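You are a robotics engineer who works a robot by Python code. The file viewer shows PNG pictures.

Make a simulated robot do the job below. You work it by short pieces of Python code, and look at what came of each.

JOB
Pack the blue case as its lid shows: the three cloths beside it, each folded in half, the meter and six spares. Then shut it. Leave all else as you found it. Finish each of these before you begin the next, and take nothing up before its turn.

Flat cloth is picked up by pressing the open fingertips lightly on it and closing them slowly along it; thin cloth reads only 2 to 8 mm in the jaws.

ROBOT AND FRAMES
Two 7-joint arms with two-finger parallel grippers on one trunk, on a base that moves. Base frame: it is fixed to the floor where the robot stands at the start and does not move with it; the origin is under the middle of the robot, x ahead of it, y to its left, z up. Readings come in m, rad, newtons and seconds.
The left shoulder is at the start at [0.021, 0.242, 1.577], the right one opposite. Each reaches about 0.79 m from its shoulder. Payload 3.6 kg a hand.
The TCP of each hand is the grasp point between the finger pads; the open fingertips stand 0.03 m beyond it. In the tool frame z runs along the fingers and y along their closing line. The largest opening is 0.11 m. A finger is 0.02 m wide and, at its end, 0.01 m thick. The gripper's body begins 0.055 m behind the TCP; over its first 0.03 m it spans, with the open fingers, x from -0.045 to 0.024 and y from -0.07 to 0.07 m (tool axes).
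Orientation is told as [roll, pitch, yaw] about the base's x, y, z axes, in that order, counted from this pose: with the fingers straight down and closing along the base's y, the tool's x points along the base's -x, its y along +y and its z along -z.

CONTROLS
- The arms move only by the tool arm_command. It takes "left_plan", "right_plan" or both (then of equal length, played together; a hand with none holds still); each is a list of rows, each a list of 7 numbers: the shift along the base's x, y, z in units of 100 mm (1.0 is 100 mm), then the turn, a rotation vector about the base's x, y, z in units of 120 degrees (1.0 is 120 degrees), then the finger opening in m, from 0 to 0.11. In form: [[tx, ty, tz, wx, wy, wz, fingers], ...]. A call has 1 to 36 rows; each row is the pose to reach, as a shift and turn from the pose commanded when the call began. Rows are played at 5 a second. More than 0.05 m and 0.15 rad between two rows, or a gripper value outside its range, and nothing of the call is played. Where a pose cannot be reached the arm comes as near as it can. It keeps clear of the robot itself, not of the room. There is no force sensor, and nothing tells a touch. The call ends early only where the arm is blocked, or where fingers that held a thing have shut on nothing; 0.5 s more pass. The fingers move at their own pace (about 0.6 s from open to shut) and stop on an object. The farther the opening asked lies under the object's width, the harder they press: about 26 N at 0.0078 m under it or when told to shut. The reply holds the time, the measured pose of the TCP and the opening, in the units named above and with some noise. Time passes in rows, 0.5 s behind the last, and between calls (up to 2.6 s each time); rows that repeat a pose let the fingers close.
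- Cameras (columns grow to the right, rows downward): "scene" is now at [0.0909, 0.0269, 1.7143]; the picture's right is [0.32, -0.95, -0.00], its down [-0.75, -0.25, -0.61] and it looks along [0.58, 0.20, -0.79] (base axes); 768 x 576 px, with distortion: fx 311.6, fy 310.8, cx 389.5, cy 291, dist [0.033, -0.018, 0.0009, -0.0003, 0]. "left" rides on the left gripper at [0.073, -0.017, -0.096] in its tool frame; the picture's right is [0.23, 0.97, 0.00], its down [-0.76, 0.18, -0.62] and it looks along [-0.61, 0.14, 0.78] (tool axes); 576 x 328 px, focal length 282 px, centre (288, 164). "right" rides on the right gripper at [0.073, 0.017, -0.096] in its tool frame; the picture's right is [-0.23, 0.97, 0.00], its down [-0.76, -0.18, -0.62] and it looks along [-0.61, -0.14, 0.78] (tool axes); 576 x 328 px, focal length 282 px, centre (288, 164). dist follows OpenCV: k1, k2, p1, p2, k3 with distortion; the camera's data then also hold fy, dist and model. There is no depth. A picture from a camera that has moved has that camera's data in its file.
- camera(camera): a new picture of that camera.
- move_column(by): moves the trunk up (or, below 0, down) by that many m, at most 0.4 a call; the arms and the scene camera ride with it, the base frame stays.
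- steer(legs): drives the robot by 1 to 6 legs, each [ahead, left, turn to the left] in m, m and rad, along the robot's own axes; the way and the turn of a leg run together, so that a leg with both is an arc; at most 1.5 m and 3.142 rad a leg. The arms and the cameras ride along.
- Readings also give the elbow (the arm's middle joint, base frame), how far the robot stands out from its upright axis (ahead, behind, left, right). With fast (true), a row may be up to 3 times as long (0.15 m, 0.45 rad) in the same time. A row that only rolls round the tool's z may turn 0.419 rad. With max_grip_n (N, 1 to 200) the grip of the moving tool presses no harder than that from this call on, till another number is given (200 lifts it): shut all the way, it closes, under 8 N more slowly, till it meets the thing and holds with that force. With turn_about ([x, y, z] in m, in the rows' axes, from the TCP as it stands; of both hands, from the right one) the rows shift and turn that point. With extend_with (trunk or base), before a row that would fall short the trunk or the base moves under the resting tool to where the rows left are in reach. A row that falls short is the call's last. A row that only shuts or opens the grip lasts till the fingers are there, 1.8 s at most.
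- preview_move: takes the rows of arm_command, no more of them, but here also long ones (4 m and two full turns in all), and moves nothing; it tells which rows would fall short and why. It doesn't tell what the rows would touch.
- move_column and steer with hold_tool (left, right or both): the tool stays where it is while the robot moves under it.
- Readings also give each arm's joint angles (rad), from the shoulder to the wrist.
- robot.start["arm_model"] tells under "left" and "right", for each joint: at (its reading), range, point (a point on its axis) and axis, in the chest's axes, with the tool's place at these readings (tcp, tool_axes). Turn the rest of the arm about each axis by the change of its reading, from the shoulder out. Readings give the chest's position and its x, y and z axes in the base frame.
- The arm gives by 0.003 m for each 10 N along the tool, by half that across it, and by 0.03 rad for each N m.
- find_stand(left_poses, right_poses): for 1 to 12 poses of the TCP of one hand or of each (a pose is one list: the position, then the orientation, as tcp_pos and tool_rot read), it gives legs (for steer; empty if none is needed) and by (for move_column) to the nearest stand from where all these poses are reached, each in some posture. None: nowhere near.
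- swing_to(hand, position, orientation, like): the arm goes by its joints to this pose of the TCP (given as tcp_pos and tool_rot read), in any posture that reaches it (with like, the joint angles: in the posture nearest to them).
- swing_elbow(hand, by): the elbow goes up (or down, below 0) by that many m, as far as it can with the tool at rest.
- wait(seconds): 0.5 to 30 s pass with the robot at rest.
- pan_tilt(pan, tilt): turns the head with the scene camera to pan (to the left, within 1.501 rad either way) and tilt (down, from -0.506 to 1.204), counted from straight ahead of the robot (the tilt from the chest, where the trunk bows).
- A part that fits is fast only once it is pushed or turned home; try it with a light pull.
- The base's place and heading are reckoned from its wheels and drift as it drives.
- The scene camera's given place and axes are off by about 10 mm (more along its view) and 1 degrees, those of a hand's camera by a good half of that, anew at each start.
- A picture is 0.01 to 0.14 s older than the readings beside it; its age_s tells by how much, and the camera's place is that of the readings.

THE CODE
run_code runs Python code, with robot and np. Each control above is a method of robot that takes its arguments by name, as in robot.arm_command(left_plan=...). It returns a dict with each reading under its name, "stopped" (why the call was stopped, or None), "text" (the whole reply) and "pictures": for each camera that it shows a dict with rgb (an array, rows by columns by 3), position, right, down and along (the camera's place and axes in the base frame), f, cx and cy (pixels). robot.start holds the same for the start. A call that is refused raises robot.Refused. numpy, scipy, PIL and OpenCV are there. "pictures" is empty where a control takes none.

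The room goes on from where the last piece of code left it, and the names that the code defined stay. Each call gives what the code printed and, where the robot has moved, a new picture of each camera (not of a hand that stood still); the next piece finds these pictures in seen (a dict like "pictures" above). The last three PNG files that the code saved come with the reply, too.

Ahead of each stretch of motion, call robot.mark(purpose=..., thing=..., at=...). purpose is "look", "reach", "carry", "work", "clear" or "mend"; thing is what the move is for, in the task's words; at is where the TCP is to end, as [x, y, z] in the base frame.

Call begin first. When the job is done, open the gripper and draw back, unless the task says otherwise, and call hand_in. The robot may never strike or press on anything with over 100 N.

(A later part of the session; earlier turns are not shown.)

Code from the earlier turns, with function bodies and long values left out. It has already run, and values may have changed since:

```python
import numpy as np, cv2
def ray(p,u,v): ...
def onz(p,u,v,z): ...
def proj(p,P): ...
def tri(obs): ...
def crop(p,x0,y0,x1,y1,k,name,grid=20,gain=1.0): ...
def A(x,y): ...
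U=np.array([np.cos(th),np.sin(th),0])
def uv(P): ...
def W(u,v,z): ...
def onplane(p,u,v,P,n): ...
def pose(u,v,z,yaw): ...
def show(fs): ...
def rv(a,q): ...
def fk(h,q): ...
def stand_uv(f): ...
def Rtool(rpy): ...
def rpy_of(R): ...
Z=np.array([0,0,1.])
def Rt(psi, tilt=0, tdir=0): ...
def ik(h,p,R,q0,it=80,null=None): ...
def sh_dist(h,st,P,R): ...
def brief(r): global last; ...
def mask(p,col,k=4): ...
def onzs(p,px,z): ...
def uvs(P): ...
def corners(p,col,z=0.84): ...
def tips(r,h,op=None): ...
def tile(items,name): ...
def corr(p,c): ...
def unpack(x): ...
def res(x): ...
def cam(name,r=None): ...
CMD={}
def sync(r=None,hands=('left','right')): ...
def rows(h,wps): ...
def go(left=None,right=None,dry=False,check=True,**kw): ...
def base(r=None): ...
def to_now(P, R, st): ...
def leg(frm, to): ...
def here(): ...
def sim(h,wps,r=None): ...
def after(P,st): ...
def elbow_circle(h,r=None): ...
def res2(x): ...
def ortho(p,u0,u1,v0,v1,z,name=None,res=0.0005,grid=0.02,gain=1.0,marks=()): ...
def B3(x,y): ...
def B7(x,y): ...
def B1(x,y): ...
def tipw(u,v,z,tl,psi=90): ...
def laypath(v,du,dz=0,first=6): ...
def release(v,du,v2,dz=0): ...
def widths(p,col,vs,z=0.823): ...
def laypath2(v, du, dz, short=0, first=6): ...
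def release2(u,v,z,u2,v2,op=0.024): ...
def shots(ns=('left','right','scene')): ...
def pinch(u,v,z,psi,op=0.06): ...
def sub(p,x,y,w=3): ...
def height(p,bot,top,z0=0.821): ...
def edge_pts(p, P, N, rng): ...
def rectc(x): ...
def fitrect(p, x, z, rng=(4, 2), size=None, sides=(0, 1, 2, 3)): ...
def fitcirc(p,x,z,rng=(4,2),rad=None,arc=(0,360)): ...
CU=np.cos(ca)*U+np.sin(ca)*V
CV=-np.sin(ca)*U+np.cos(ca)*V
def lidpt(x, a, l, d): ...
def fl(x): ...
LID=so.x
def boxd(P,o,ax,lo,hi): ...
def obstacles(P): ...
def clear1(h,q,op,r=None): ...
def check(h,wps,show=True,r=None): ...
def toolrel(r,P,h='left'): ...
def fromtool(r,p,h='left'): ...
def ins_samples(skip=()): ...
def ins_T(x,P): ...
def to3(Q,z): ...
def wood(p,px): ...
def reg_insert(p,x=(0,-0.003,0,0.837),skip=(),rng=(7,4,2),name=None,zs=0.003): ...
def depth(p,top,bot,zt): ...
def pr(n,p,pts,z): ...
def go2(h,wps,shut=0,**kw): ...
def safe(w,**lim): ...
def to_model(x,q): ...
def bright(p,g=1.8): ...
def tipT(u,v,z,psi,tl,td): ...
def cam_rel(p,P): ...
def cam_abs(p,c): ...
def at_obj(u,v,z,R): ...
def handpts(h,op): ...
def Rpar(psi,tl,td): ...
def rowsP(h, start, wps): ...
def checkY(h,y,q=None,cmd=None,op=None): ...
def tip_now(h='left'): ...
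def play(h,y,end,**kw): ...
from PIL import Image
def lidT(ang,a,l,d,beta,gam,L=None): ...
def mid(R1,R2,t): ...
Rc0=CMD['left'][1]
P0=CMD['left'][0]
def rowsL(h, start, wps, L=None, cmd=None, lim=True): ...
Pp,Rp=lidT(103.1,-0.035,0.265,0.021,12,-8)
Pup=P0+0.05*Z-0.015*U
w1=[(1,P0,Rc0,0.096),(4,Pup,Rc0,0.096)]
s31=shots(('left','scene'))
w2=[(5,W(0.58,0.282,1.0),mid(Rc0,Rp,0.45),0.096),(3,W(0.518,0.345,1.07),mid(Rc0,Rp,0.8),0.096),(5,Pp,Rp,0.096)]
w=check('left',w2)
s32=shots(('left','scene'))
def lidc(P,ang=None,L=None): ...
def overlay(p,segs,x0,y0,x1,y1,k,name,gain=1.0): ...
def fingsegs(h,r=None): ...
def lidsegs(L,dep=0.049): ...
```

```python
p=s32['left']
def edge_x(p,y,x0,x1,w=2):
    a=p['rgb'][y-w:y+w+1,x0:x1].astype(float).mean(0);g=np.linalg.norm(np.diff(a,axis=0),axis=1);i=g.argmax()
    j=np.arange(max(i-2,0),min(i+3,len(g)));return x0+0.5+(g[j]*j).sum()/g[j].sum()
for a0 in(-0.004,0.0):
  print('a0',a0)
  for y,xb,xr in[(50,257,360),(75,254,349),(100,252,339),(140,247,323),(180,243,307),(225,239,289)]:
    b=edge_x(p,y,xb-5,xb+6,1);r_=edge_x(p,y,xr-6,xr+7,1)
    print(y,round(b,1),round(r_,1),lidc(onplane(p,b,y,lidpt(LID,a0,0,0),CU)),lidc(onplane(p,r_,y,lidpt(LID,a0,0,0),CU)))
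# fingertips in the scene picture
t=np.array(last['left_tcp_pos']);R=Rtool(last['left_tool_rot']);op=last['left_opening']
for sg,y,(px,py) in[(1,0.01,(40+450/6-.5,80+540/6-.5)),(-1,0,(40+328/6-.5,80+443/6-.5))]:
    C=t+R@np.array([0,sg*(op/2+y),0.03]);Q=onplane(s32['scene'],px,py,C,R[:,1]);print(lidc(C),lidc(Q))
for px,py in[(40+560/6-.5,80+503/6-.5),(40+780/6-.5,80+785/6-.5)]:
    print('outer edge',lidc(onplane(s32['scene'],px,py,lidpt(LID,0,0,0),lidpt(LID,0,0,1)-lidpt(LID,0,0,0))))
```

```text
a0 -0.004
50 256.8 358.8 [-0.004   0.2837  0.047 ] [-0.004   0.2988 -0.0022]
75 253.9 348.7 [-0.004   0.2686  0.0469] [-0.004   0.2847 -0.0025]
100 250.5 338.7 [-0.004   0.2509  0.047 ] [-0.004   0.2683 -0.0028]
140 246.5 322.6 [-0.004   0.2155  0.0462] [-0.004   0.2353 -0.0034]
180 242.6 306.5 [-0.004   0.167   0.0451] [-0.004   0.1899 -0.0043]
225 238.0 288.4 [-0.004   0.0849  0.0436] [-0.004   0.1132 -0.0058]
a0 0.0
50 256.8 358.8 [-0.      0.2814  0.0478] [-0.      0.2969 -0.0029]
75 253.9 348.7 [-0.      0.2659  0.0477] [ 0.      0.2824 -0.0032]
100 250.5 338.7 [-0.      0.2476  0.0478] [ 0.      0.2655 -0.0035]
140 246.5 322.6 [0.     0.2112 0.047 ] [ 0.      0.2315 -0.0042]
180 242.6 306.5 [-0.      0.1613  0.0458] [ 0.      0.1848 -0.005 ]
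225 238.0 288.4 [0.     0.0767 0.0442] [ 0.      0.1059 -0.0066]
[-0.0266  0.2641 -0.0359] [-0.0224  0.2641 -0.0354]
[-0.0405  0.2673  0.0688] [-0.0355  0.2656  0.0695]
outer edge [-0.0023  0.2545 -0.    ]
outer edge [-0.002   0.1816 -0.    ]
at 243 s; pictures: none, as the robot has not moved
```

```python
LL=[0.577,0.340,0.864,0.383,0.3085,103.8]
print('lid centre in LL',lidc(lidpt(LID,-0.006,0.26,0.0235),L=LL))
tipc=CMD['left'][0]+0.03*CMD['left'][1][:,2];print('tip in LL',lidc(tipc,L=LL))
g0=[103.8,0.022,0.258,0.0235,10,-3,0.059]
Pg,Rg=lidT(*g0[:6],L=LL)
w3=[(4,Pg,Rg,0.075),(2,Pg,Rg,0.059)]
w=check('left',w3)
robot.mark(purpose='reach',thing='lid of the blue case',at=Pg.tolist())
if safe(w,lid=0.0): go(left=w3,max_grip_n=200)
s33=shots(('left','scene'))
overlay(s33['left'],fingsegs('left'),100,0,460,300,3,'a.png',1.6)
crop(s33['scene'],40,60,260,260,5,'b.png',grid=0,gain=1.4)
```

```text
lid centre in LL [-0.0021  0.2588  0.026 ]
tip in LL [-0.0311  0.2638  0.0233]
left {'sill': (0.107, 'cam', 1), 'wall': (0.089, 'body', 4), 'lid': (-0.0, 'fing', 6), 'case': (0.241, 'body', 4), 'table': (0.16, 'elbow', 4)} 
  ikerr 0.0001 margins [0.99 1.21 1.91 0.65 0.63 1.63 0.21] end elbow [0.2207 0.2058 1.0547] [-0.02  0.81  0.49  1.8   2.23 -1.2   2.75]
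t 245.3 stopped None {"left joints allow a turn about the tool's z of": [6.283, -0.873]}
l uvz [0.5722 0.4243 1.1141] rot [0.899, 1.274, -2.651] op 0.0586 elb [0.2214 0.2057 1.054 ] q [-0.016, 0.801, 0.487, 1.799, 2.22, -1.204, 2.756]
r uvz [ 0.9196 -0.1003  0.9752] rot [0.002, -0.003, 0.711] op 0.0605 elb [ 0.9458 -0.3855  1.113 ] q [0.93, 0.764, -1.005, 2.037, 1.927, -2.25, 1.429]
base [ 0.4813 -0.1947] 39.1 out [0.52, 0.31, 0.6, 0.52] chest [ 0.5044 -0.1775  1.264 ] [0.0846, 0.0226, 0.9962]
 err left [ 1.3  0.1 -0.3] mm 0.002
at 245 s; pictures: scene, left, a.png, b.png
```

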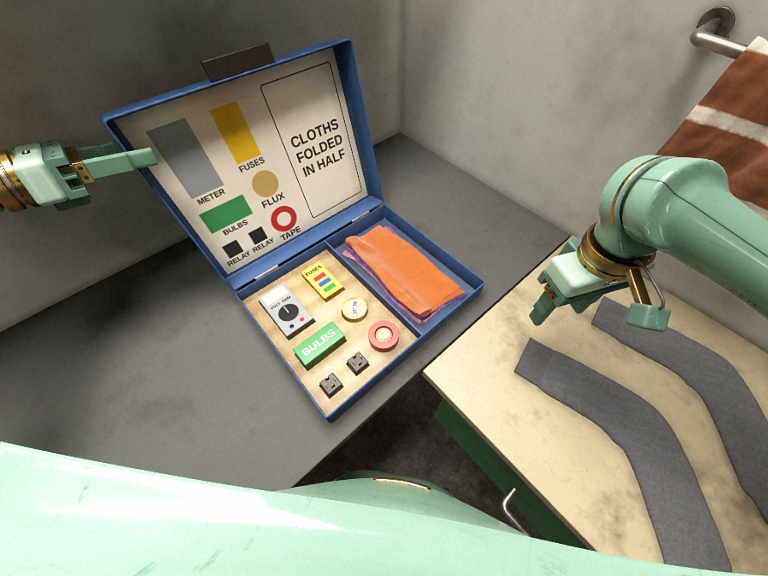

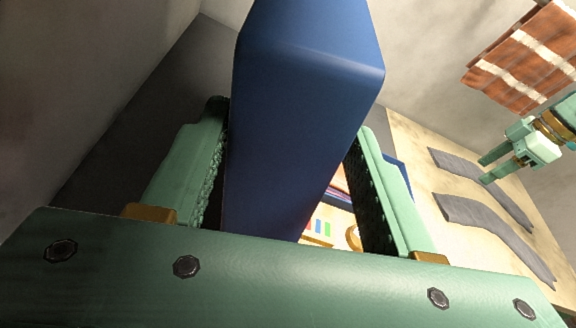

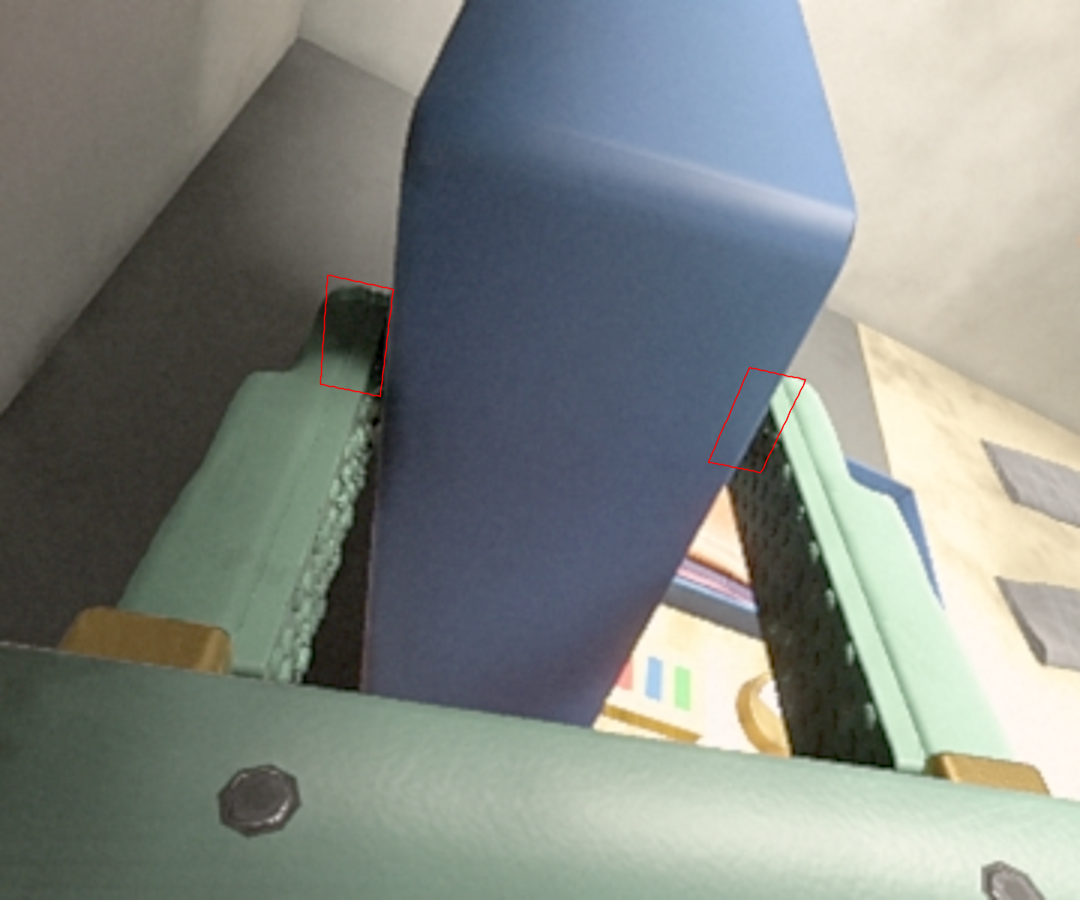

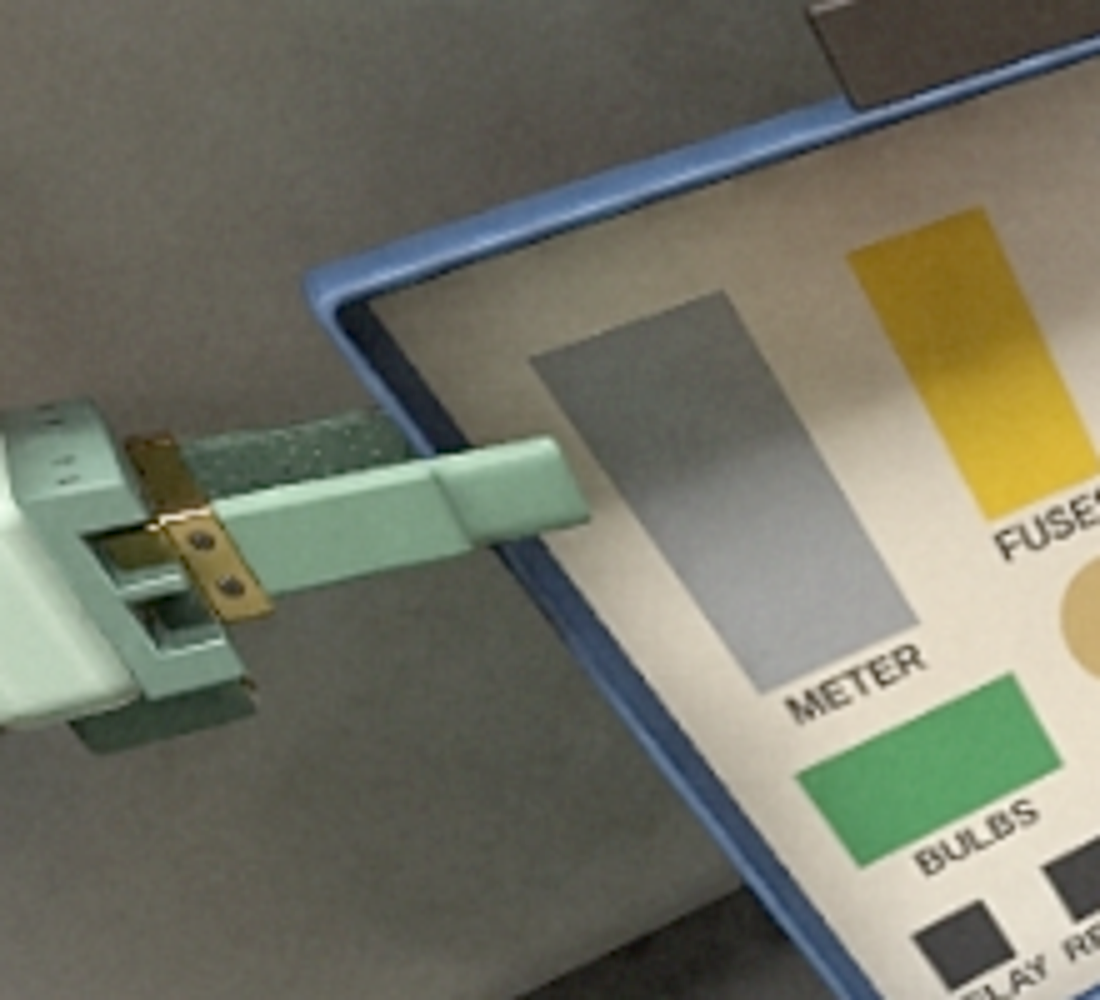

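```python
wA=[(4,[92,0.023,0.258,0.025,5,0,0.059]),(6,[62,0.023,0.26,0.025,-9,3,0.059]),(6,[30,0.023,0.26,0.025,-11,6,0.059]),(7,[7.5,0.021,0.26,0.025,-4,13,0.060])]
yA,endA,YA=rowsL('left',g0,wA,L=LL)
w,qA=checkY('left',yA)
print(uv(endA[0]))
robot.mark(purpose='work',thing='lid of the blue case',at=endA[0].tolist())
if w['sill'][0]>0.02 and w['table'][0]>0.02 and w['case'][0]>0.005: r=play('left',yA,endA)
s34=shots(('left','scene'))
overlay(s34['left'],fingsegs('left'),0,0,576,328,2,'a.png',1.4)
crop(s34['scene'],160,180,520,470,4,'b.png',grid=0,gain=1.3)
```

```text
{'sill': (0.115, 'cam', 2), 'wall': (0.097, 'body', 1), 'lid': (-0.002, 'fing', 1), 'case': (0.022, 'fing', 23), 'table': (0.047, 'body', 23)} 
  ikerr 0.0002 margins [0.55 0.02 1.94 0.17 0.58 1.03 0.27] end q [-0.6  -0.38  0.48  2.27  1.91 -1.67  0.61] elbow [ 0.3023 -0.1643  1.0189]
[0.5647 0.0886 0.9291]
t 250.3 stopped None {"left joints allow a turn about the tool's z of": [0.0, -3.665]}
l uvz [0.5656 0.0888 0.9291] rot [-1.358, 0.131, 1.061] op 0.0592 elb [ 0.2361 -0.1347  1.0237] q [-0.702, -0.152, 0.312, 2.271, 1.873, -1.33, 0.503]
r uvz [ 0.9196 -0.1005  0.9751] rot [0.002, -0.003, 0.711] op 0.0605 elb [ 0.9458 -0.3855  1.113 ] q [0.93, 0.764, -1.005, 2.035, 1.927, -2.25, 1.429]
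base [ 0.4812 -0.1948] 39.1 out [0.46, 0.31, 0.36, 0.52] chest [ 0.5044 -0.1779  1.264 ] [0.0845, 0.0224, 0.9962]
 err [ 0.9  0.2 -0. ] 0.006
at 250 s; pictures: scene, left, a.png, b.png
```

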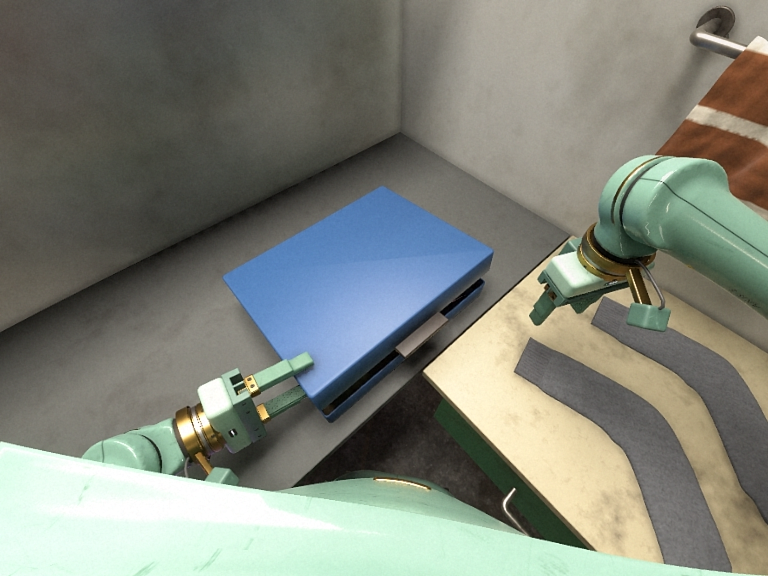

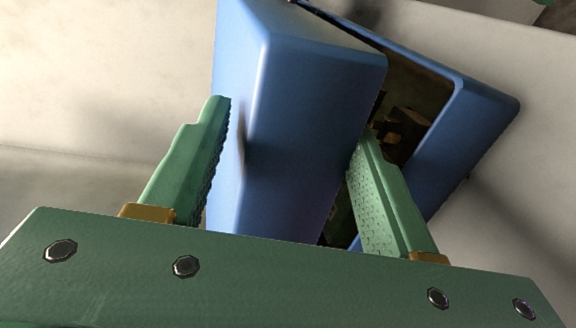

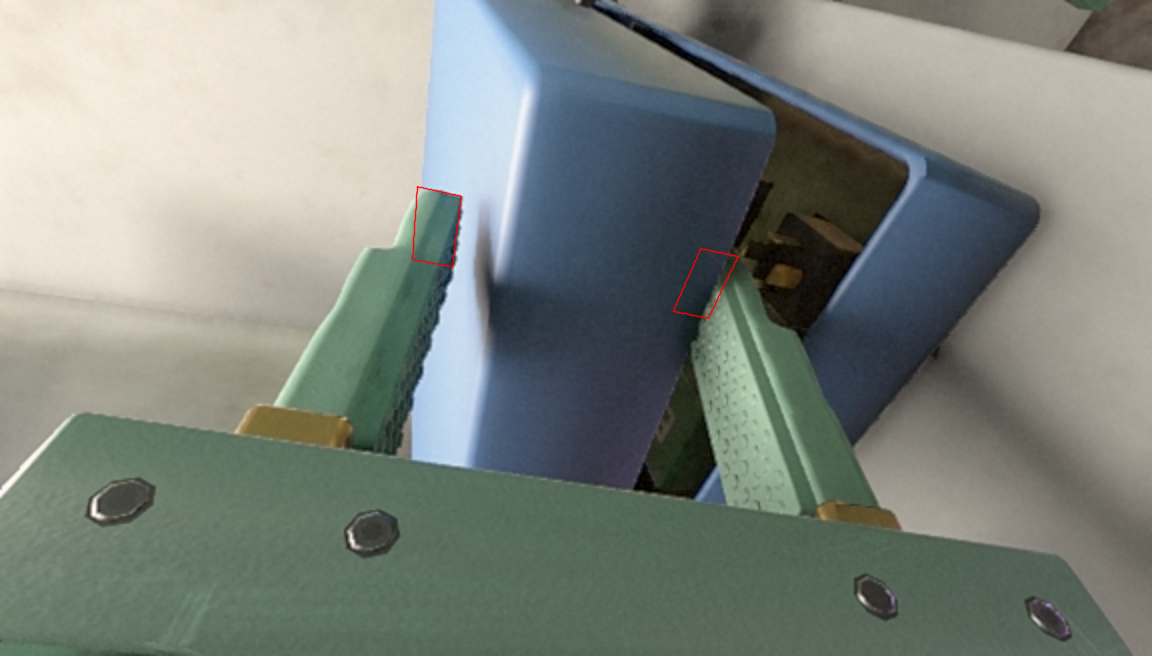

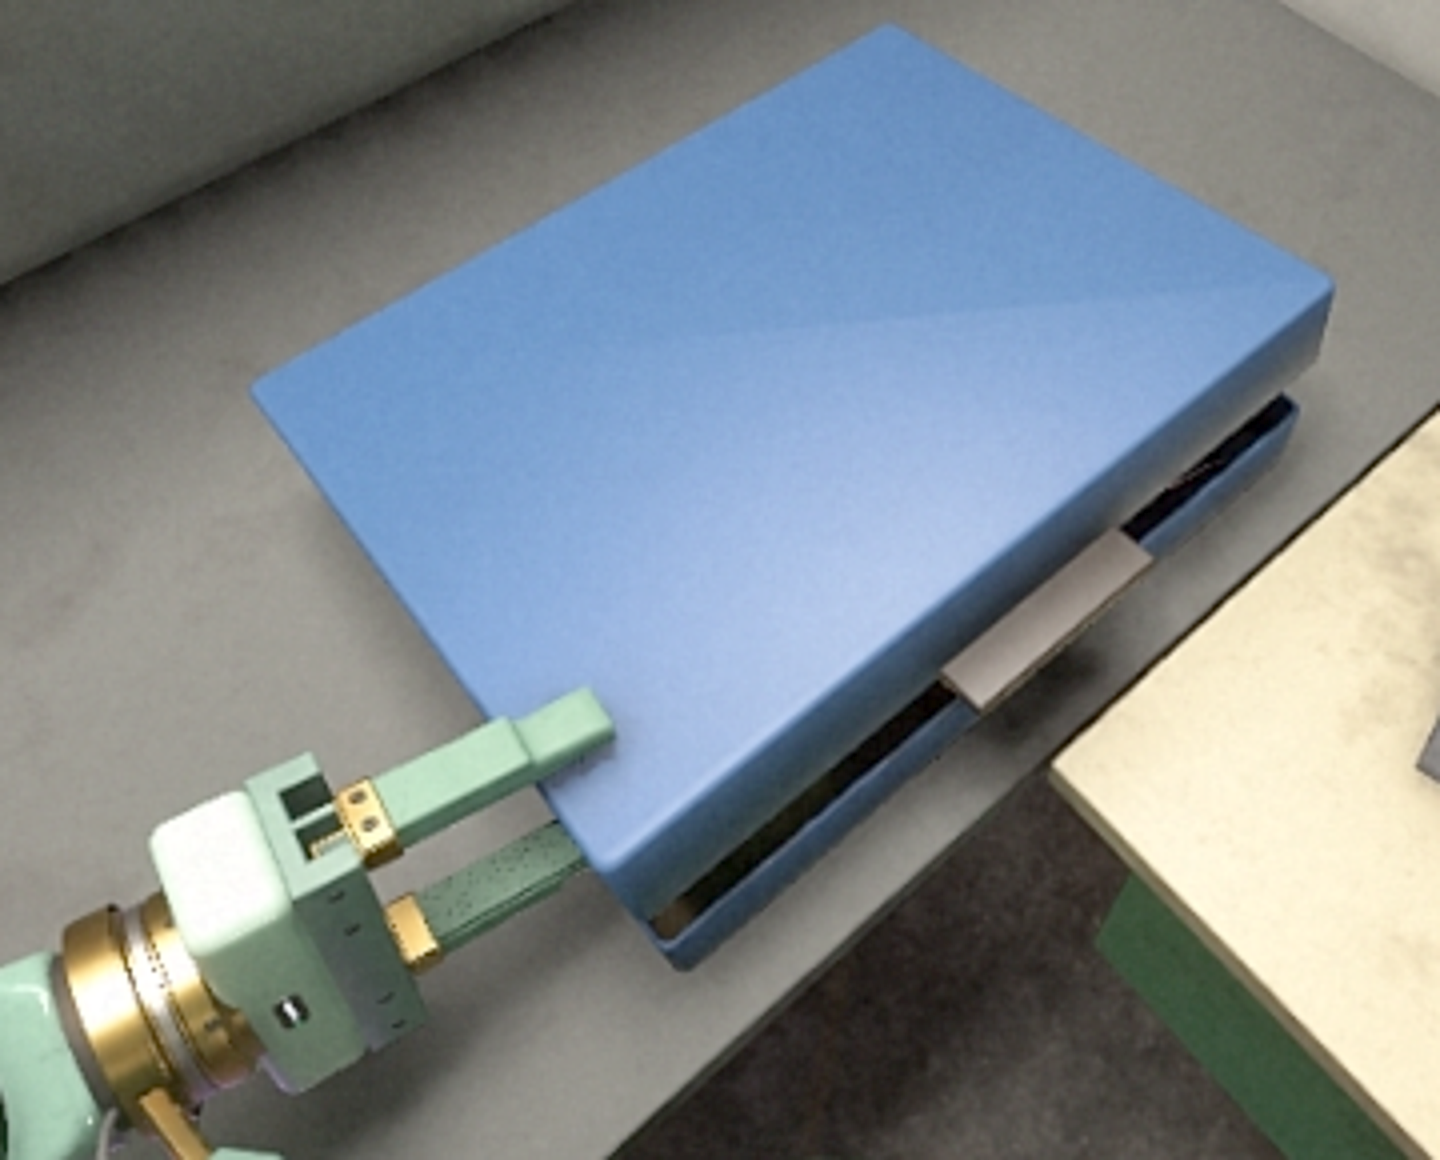

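```python
p=s34['left']
def pl(px,py,a0,ang=0): return lidc(onplane(p,px/2-.25,py/2-.25,lidpt(LL,a0,0,0),CU),ang=ang,L=LL)
for a0 in(-0.003,0,0.003):
    print('a0',a0)
    for n,pts in dict(case_top=[(912,190),(860,270),(808,345),(700,494)],case_bot=[(1020,243),(940,343),(862,440)],lid_rim=[(772,150),(735,248),(690,360),(636,488)],lid_top=[(528,100),(505,250),(480,455)]).items():
        print(' ',n,[pl(*q_,a0)[1:].tolist() for q_ in pts])
t=np.array(last['left_tcp_pos']);R=Rtool(last['left_tool_rot']);op=last['left_opening']
for n,y,z in[('upper pad tip',-op/2,0.03),('lower pad tip',op/2,0.03),('lower outer tip',op/2+.01,0.03),('lower step',op/2+.016,0.01)]:
    print(n,[lidc(t+R@np.array([x,y,z]),ang=0,L=LL).tolist() for x in(-.01,.01)])
crop(p,300,40,530,270,5,'a.png',grid=20,gain=1.6)
crop(s34['scene'],250,330,360,430,10,'b.png',grid=0,gain=1.4)
```

```text
a0 -0.003
  case_top [[0.2988, 0.0021], [0.2787, 0.0008], [0.256, 0.0003], [0.1963, 0.0008]]
  case_bot [[0.2956, -0.0398], [0.2642, -0.042], [0.2253, -0.0445]]
  lid_rim [[0.2973, 0.0396], [0.2765, 0.0358], [0.2459, 0.0309], [0.1978, 0.0241]]
  lid_top [[0.2924, 0.0873], [0.2649, 0.0833], [0.2077, 0.0732]]
a0 0
  case_top [[0.2984, -0.0014], [0.2776, -0.0027], [0.2542, -0.0032], [0.1926, -0.0027]]
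  case_bot [[0.295, -0.0446], [0.2626, -0.0468], [0.2226, -0.0494]]
  lid_rim [[0.2968, 0.0374], [0.2753, 0.0334], [0.2438, 0.0284], [0.1942, 0.0214]]
  lid_top [[0.2918, 0.0866], [0.2634, 0.0824], [0.2043, 0.0721]]
a0 0.003
  case_top [[0.2979, -0.0048], [0.2765, -0.0061], [0.2524, -0.0066], [0.1889, -0.0061]]
  case_bot [[0.2945, -0.0493], [0.2611, -0.0516], [0.2198, -0.0543]]
  lid_rim [[0.2963, 0.0351], [0.2741, 0.0311], [0.2417, 0.0259], [0.1905, 0.0187]]
  lid_top [[0.2911, 0.0859], [0.2619, 0.0816], [0.201, 0.0709]]
upper pad tip [[0.0291, 0.241, 0.0862], [0.0278, 0.2608, 0.0888]]
lower pad tip [[0.0162, 0.2477, 0.0288], [0.0148, 0.2675, 0.0314]]
lower outer tip [[0.014, 0.2488, 0.0191], [0.0126, 0.2686, 0.0217]]
lower step [[-0.0068, 0.2476, 0.0175], [-0.0082, 0.2674, 0.0201]]
at 250 s; pictures: a.png, b.png
```

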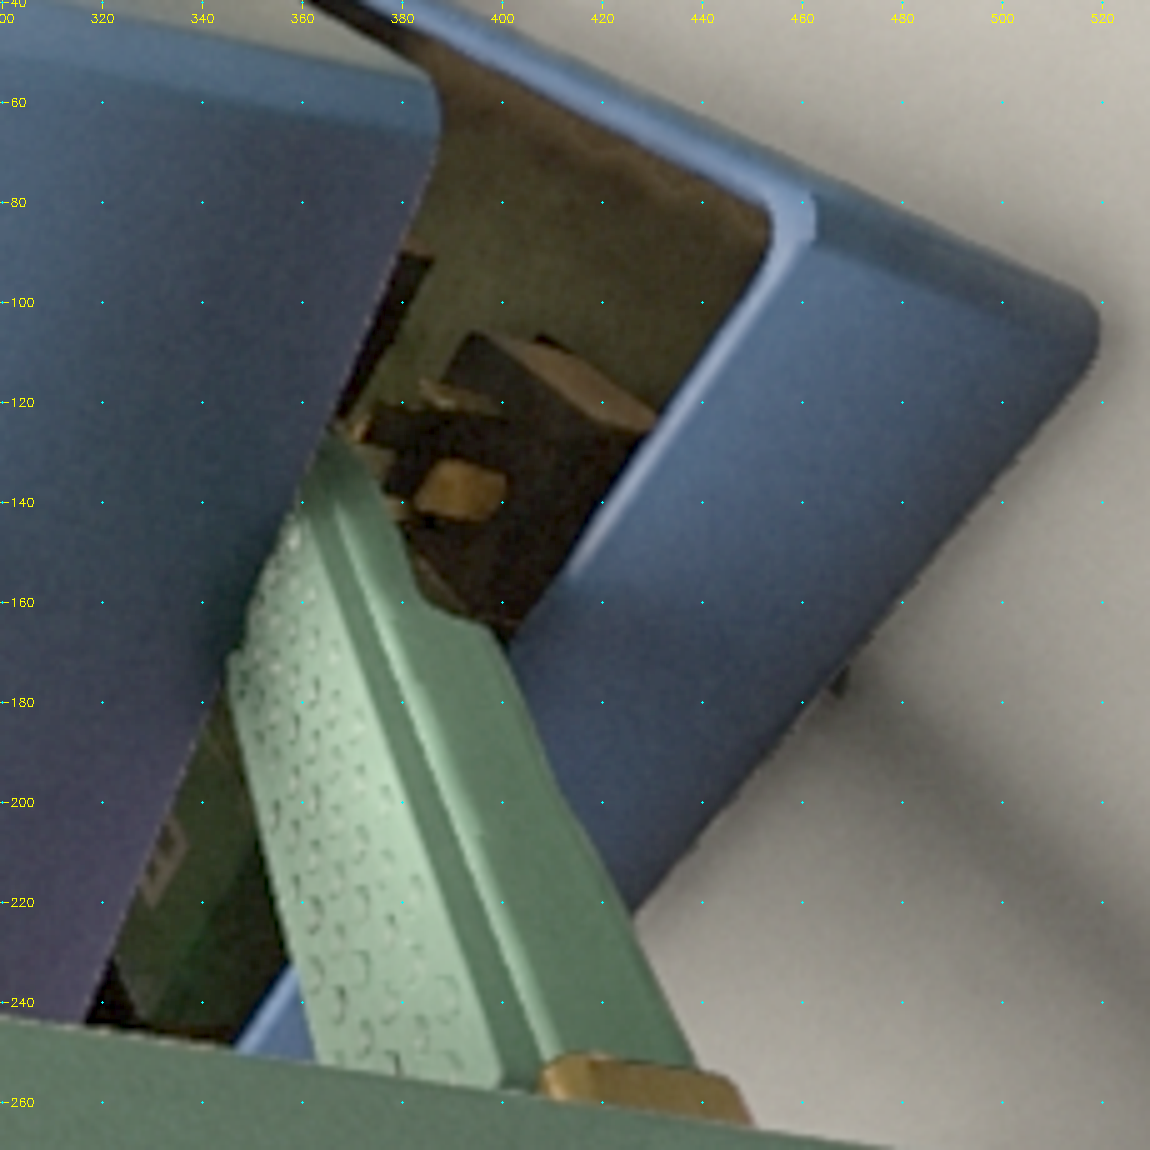

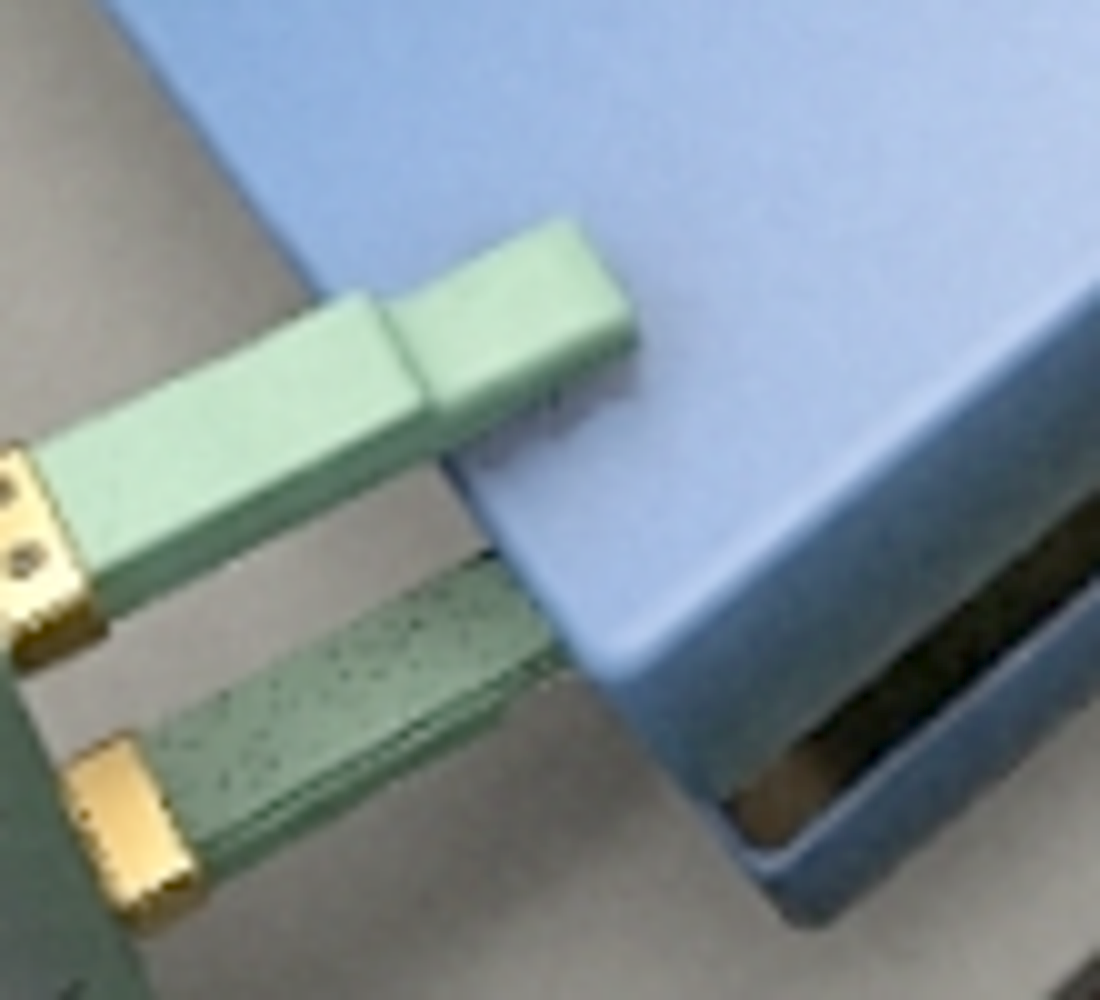

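```python
def par(ang,aL,dL,gam,op,beta=-4,l=0.26):
    g=np.radians(gam);return [ang,aL+op/2*np.sin(g),l,dL-l*np.sin(np.radians(ang))+op/2*np.cos(g),beta,gam,op]
wB=[(4,par(3.3,0.012,0.0145,16,0.062)),(6,par(1.0,-0.010,0.0115,30,0.070))]
yB,endB,YB=rowsL('left',list(YA[-1]),wB,L=LL)
for a_ in YB:
    P,R=lidT(*a_[:6],L=LL);op=a_[6]
    print(np.round(a_[[0,5,6]],3),[lidc(P+R@np.array([-.01,y,z]),ang=0,L=LL)[[0,2]].tolist() for y,z in[(-op/2,0.03),(op/2,0.03),(op/2+.01,0.03),(op/2+.016,0.01)]])
LIDANG=0.0
w,qB=checkY('left',yB)
robot.mark(purpose='work',thing='lid of the blue case',at=endB[0].tolist())
if w['table'][0]>0.02 and w['case'][0]>0.002: r=play('left',yB,endB)
s35=shots(('left','scene'))
overlay(s35['left'],fingsegs('left'),0,0,576,328,2,'a.png',1.4)
crop(s35['scene'],160,180,520,470,4,'b.png',grid=0,gain=1.3)
```

```text
[ 6.716 13.432  0.06 ] [[0.0286, 0.0839], [0.0147, 0.0256], [0.0123, 0.0159], [-0.0085, 0.0146]]
[ 5.48  14.101  0.061] [[0.0289, 0.0799], [0.0142, 0.0212], [0.0117, 0.0115], [-0.0091, 0.0104]]
[ 4.204 14.97   0.061] [[0.0293, 0.0759], [0.0135, 0.0167], [0.0109, 0.0071], [-0.0099, 0.0064]]
[ 3.3   16.     0.062] [[0.0298, 0.0735], [0.0127, 0.0139], [0.01, 0.0043], [-0.0109, 0.0039]]
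[ 2.738 17.734  0.063] [[0.0298, 0.0726], [0.0106, 0.0126], [0.0076, 0.0031], [-0.0132, 0.0034]]
[ 2.223 20.398  0.065] [[0.0291, 0.0723], [0.0066, 0.0117], [0.0032, 0.0023], [-0.0176, 0.0036]]
[ 1.773 23.473  0.066] [[0.0281, 0.0721], [0.0017, 0.0113], [-0.0023, 0.0021], [-0.0229, 0.0045]]
[ 1.407 26.443  0.068] [[0.027, 0.0721], [-0.0032, 0.0112], [-0.0077, 0.0022], [-0.0282, 0.0057]]
[ 1.143 28.791  0.069] [[0.0261, 0.072], [-0.0072, 0.0113], [-0.012, 0.0025], [-0.0324, 0.0068]]
[ 1.   30.    0.07] [[0.0257, 0.072], [-0.0093, 0.0113], [-0.0142, 0.0026], [-0.0345, 0.0074]]
{'sill': (0.301, 'upper', 1), 'wall': (0.427, 'wrist', 1), 'lid': (-0.002, 'fing', 5), 'case': (0.005, 'fing', 6), 'table': (0.041, 'body', 4)} 
  ikerr 0.0002 margins [0.42 0.22 2.25 0.07 1.   1.46 2.29] end q [-0.73 -0.17  0.28  2.45  1.47 -1.4   0.71] elbow [ 0.2352 -0.1449  1.0319]
t 252.6 stopped None {"left joints allow a turn about the tool's z of": [6.283, -0.524]}
l uvz [0.5552 0.0837 0.9212] rot [-1.049, 0.019, 1.061] op 0.0691 elb [ 0.2266 -0.1379  1.033 ] q [-0.744, -0.138, 0.257, 2.45, 1.45, -1.358, 0.723]
r uvz [ 0.9196 -0.1007  0.9752] rot [0.002, -0.003, 0.711] op 0.0605 elb [ 0.9458 -0.3855  1.113 ] q [0.93, 0.764, -1.005, 2.035, 1.927, -2.25, 1.428]
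base [ 0.4812 -0.1948] 39.1 out [0.46, 0.31, 0.34, 0.52] chest [ 0.5043 -0.178   1.2641] [0.0843, 0.0223, 0.9962]
 err [0.8 0.6 0.4] 0.002
at 253 s; pictures: scene, left, a.png, b.png
```

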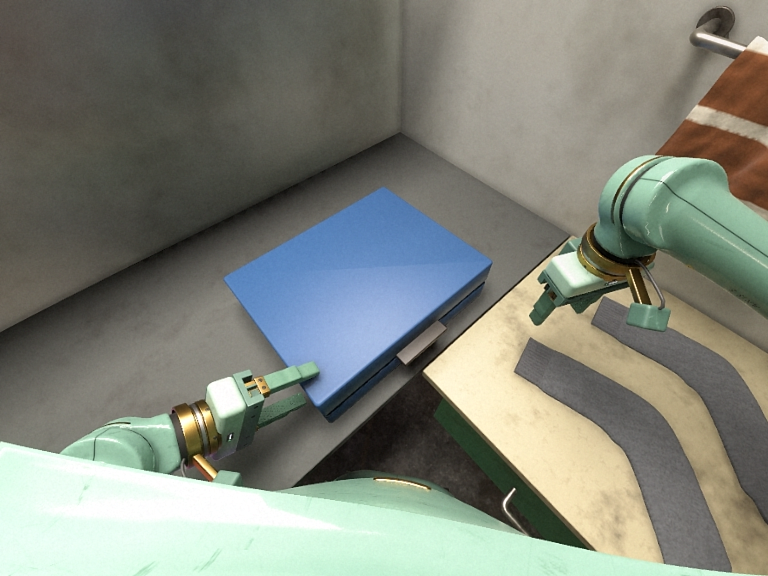

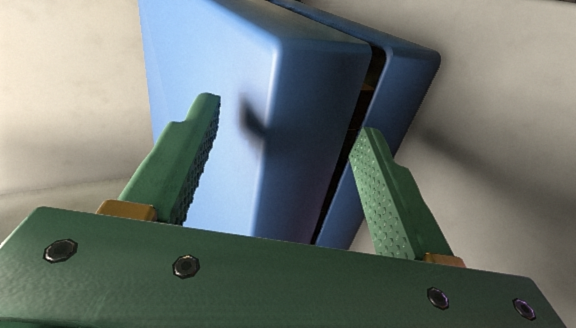

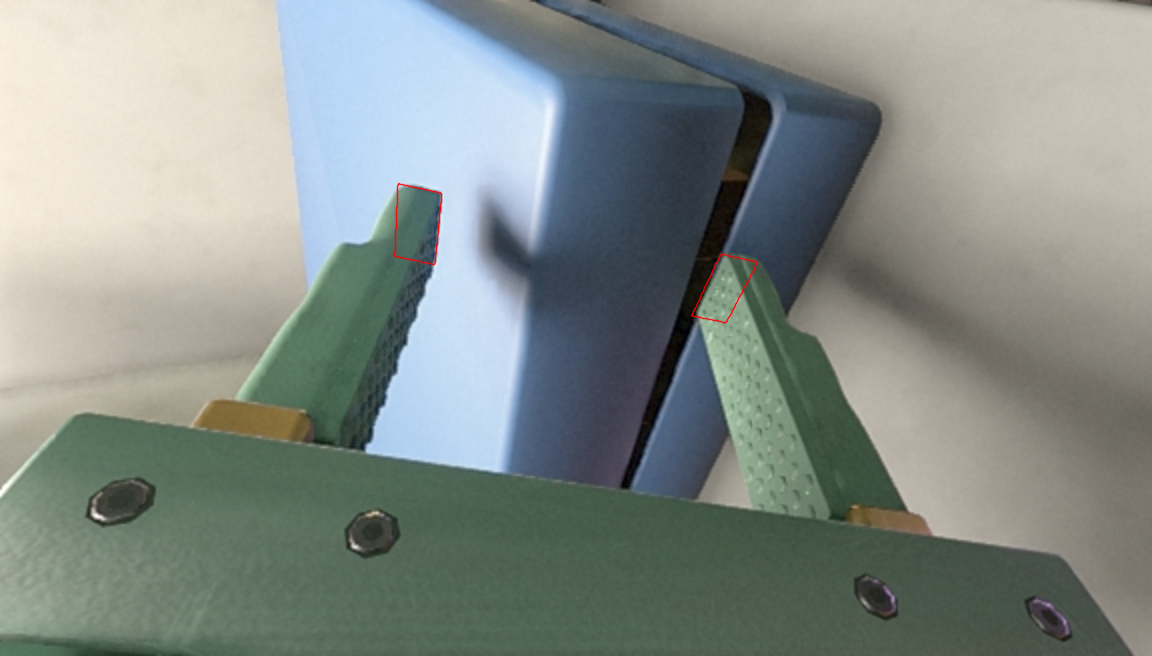

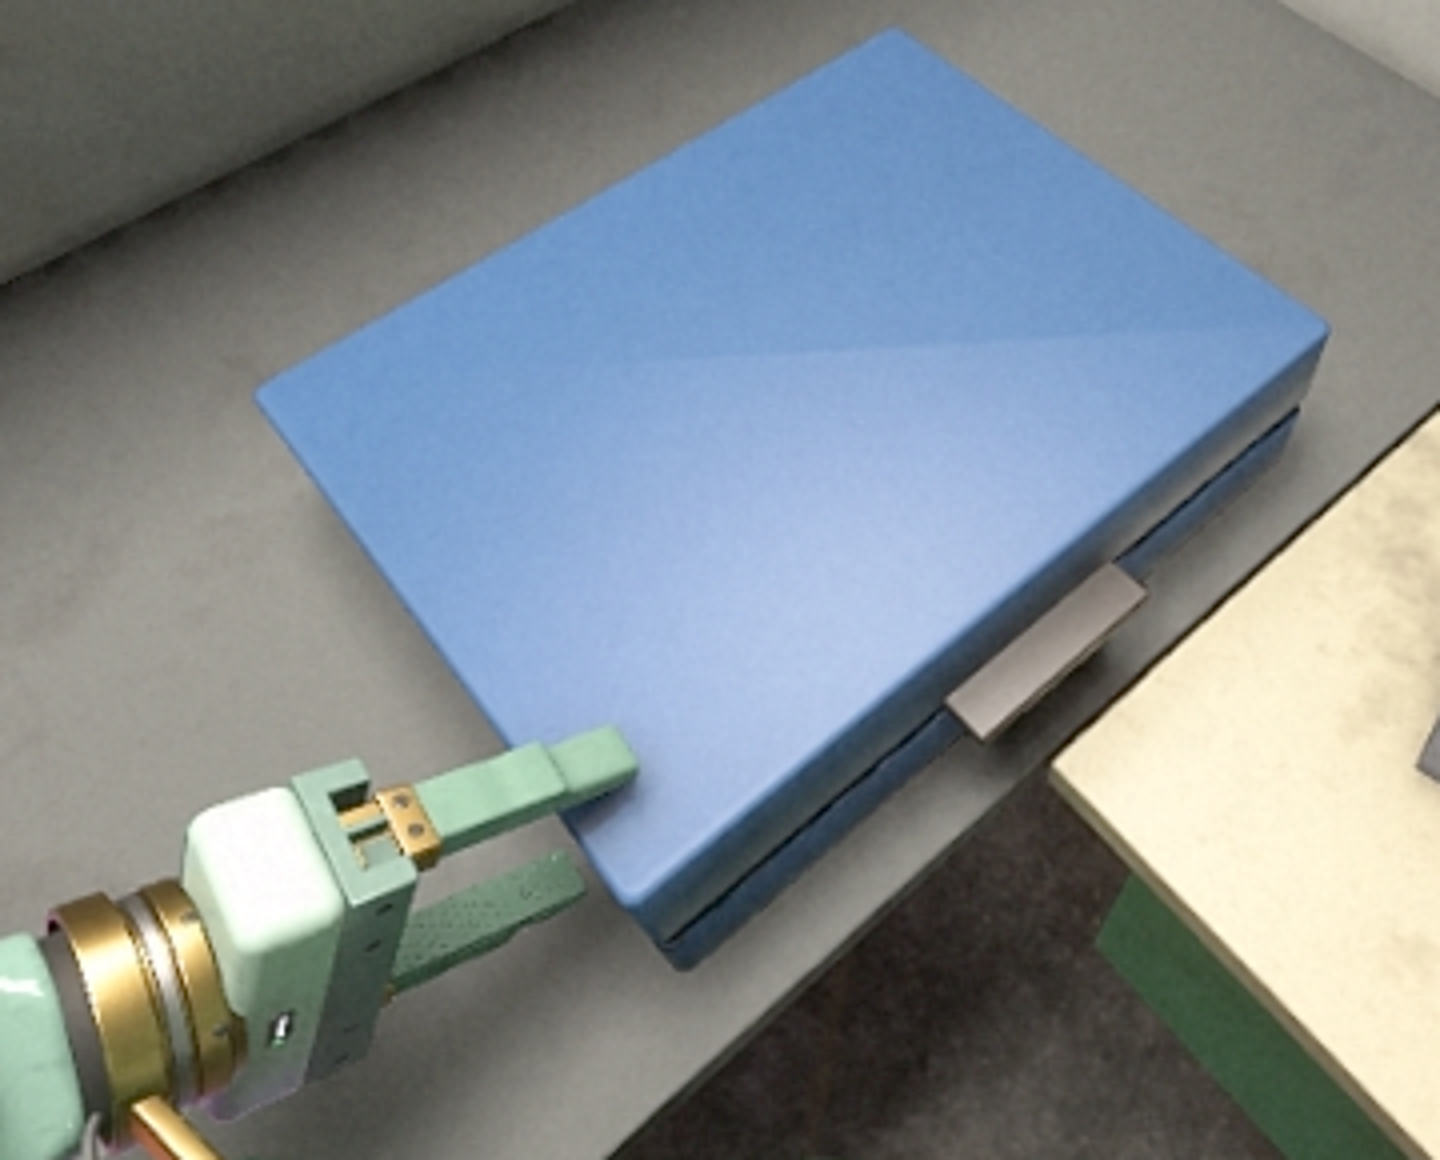

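```python
s36=shots(('left','scene'))
for p in (s35['left'],s36['left']):
    for a0 in(-0.002,):
        for n,pts in dict(case_top=[(781,115),(752,195),(690,350),(640,480)],lid_rim=[(742,110),(718,190),(672,340),(625,480)],lid_top=[(552,100),(535,250),(505,465)]).items():
            print(' ',n,[pl(*q_,a0)[1:].tolist() for q_ in pts])
print([edge_x(s['left'],100,350,364,1) for s in(s35,s36)],[edge_x(s['left'],100,365,376,1) for s in(s35,s36)])
crop(s36['left'],220,0,460,260,4,'a.png',grid=0,gain=1.8)
crop(s36['scene'],370,260,510,390,9,'b.png',grid=0,gain=1.5)
crop(s34['left'],230,0,400,70,7,'c.png',grid=0,gain=1.5)
```

```text
case_top [[0.3002, 0.0012], [0.2799, -0.0004], [0.2283, -0.0017], [0.1651, -0.0045]]
  lid_rim [[0.3005, 0.0148], [0.2814, 0.0128], [0.234, 0.0081], [0.1686, 0.0038]]
  lid_top [[0.2992, 0.0638], [0.2683, 0.0611], [0.1979, 0.0568]]
  case_top [[0.3002, 0.0012], [0.2799, -0.0004], [0.2283, -0.0017], [0.1651, -0.0045]]
  lid_rim [[0.3005, 0.0148], [0.2814, 0.0128], [0.234, 0.0081], [0.1686, 0.0038]]
  lid_top [[0.2992, 0.0638], [0.2683, 0.0611], [0.1979, 0.0568]]
[np.float64(356.7582458614493), np.float64(356.91845486964536)] [np.float64(370.7564814408049), np.float64(370.71033218921553)]
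at 253 s; pictures: a.png, b.png, c.png
```

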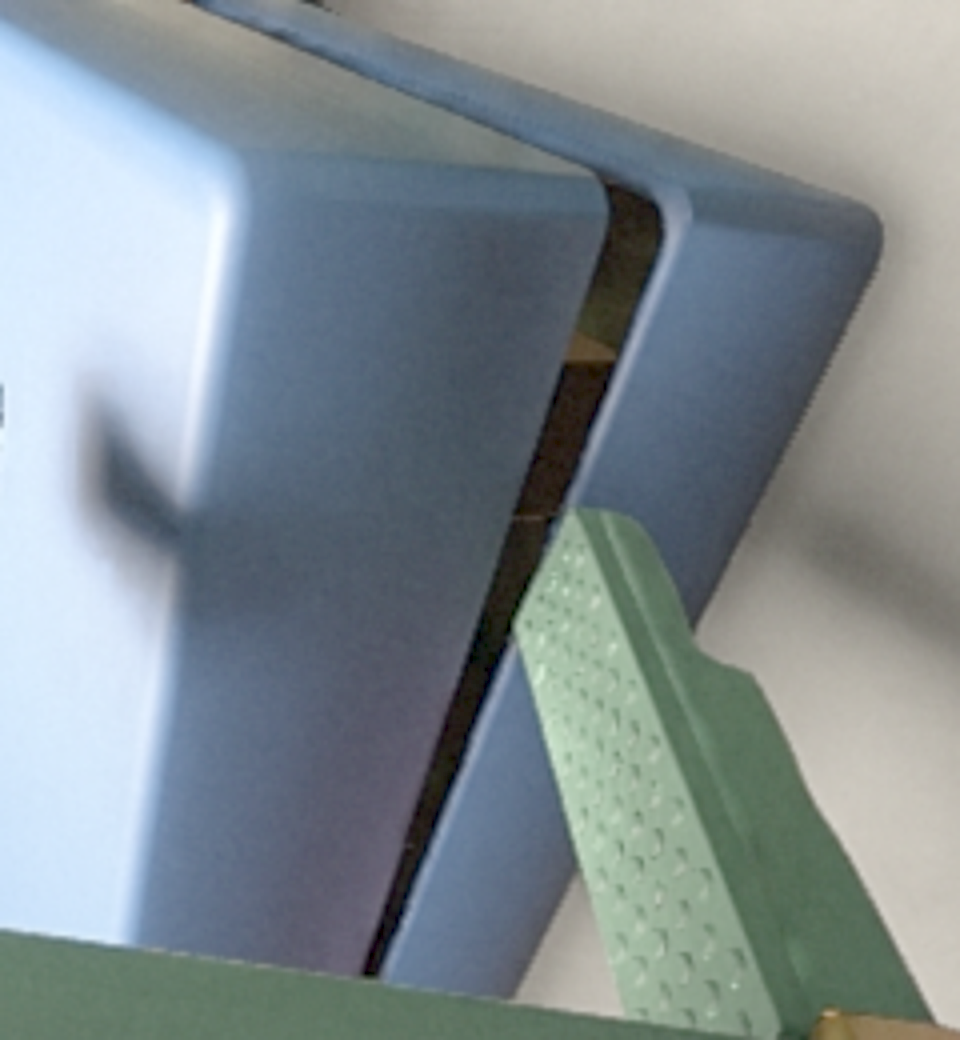

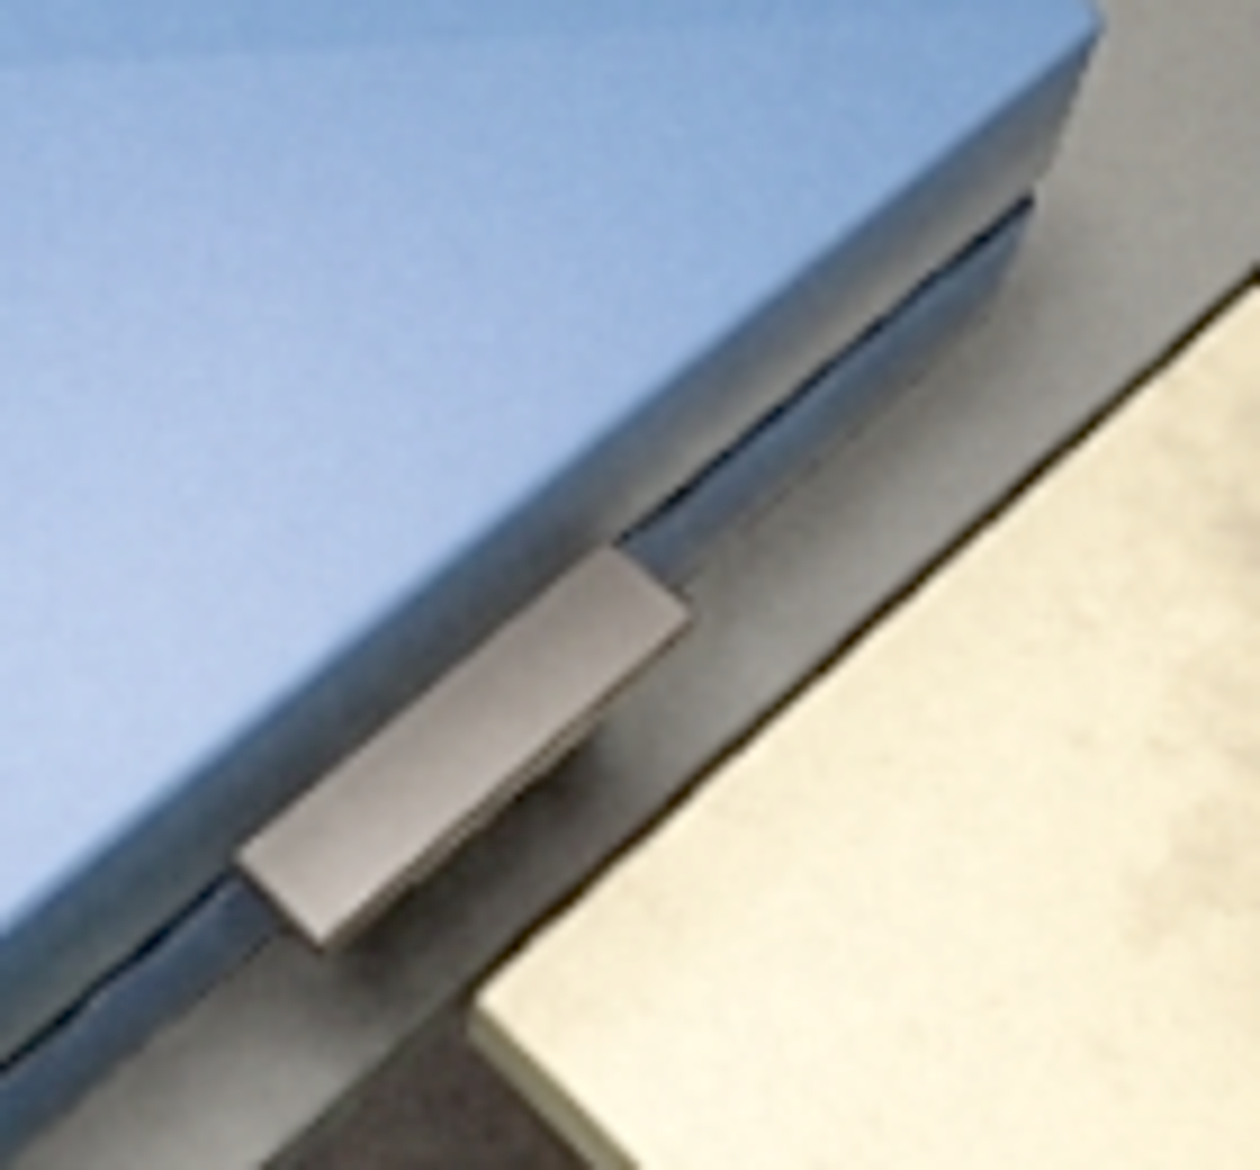

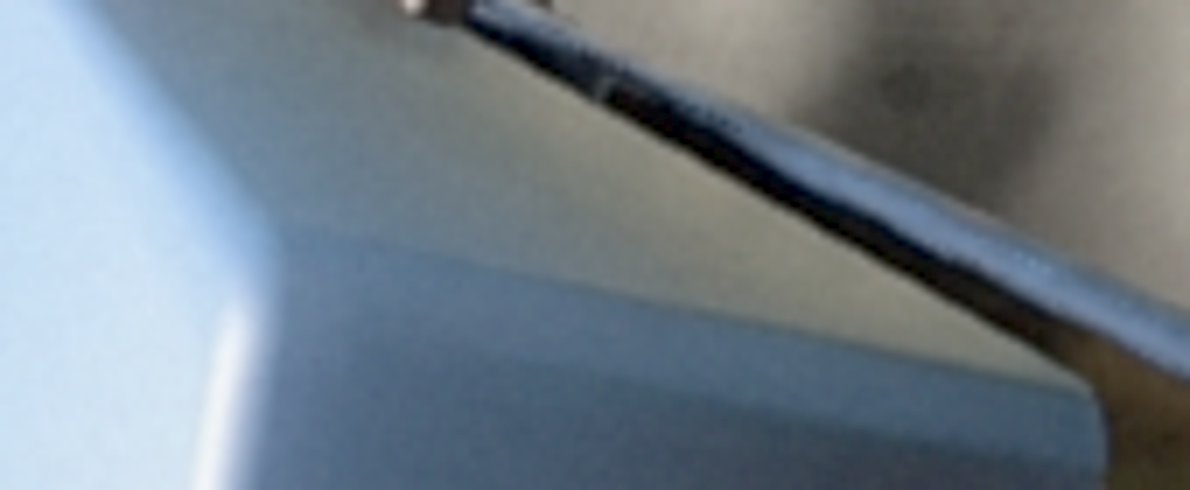

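```python
Pc,Rcl=CMD['left'][0].copy(),CMD['left'][1].copy()
Pd=Pc-0.026*Z
wC=[(2,Pc-0.010*Z,Rcl,0.070),(5,Pd,Rcl,0.070)]
w=check('left',wC)
robot.mark(purpose='work',thing='lid of the blue case',at=Pd.tolist())
if w['table'][0]>0.008 and w['case'][0]>0.003: r=go(left=wC)
s37=shots(('left','scene'))
t=np.array(last['left_tcp_pos']);R=Rtool(last['left_tool_rot']);op=last['left_opening']
print('upper pad tip',lidc(t+R@np.array([0,-op/2,0.03]),ang=0,L=LL))
crop(s37['left'],0,0,576,328,2,'a.png',grid=0,gain=1.4)
crop(s37['scene'],160,180,520,470,4,'b.png',grid=0,gain=1.3)
```

```text
left {'sill': (0.302, 'upper', 1), 'wall': (0.437, 'wrist', 1), 'lid': (-0.001, 'fing', 7), 'case': (0.013, 'fing', 3), 'table': (0.021, 'fing', 7)} 
  ikerr 0.0 margins [0.41 0.25 2.31 0.08 1.4  1.51 2.3 ] end elbow [ 0.2321 -0.14    1.0302] [-0.73 -0.15  0.26  2.35  1.47 -1.32  0.62]
t 254.2 stopped None {"left joints allow a turn about the tool's z of": [3.665, 0.0]}
l uvz [0.5549 0.0819 0.899 ] rot [-1.07, 0.014, 1.054] op 0.0707 elb [ 0.2323 -0.1406  1.0311] q [-0.731, -0.155, 0.264, 2.358, 1.491, -1.326, 0.602]
r uvz [ 0.9192 -0.1015  0.9756] rot [0.002, -0.005, 0.711] op 0.0605 elb [ 0.9458 -0.3855  1.113 ] q [0.929, 0.764, -1.005, 2.035, 1.925, -2.25, 1.428]
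base [ 0.4812 -0.1948] 39.1 out [0.46, 0.31, 0.34, 0.52] chest [ 0.5034 -0.1789  1.2644] [0.0833, 0.0217, 0.9963]
 err left [ 0.5 -1.2  4.2] mm 0.022
upper pad tip [0.0253 0.2614 0.0516]
at 254 s; pictures: scene, left, a.png, b.png
```

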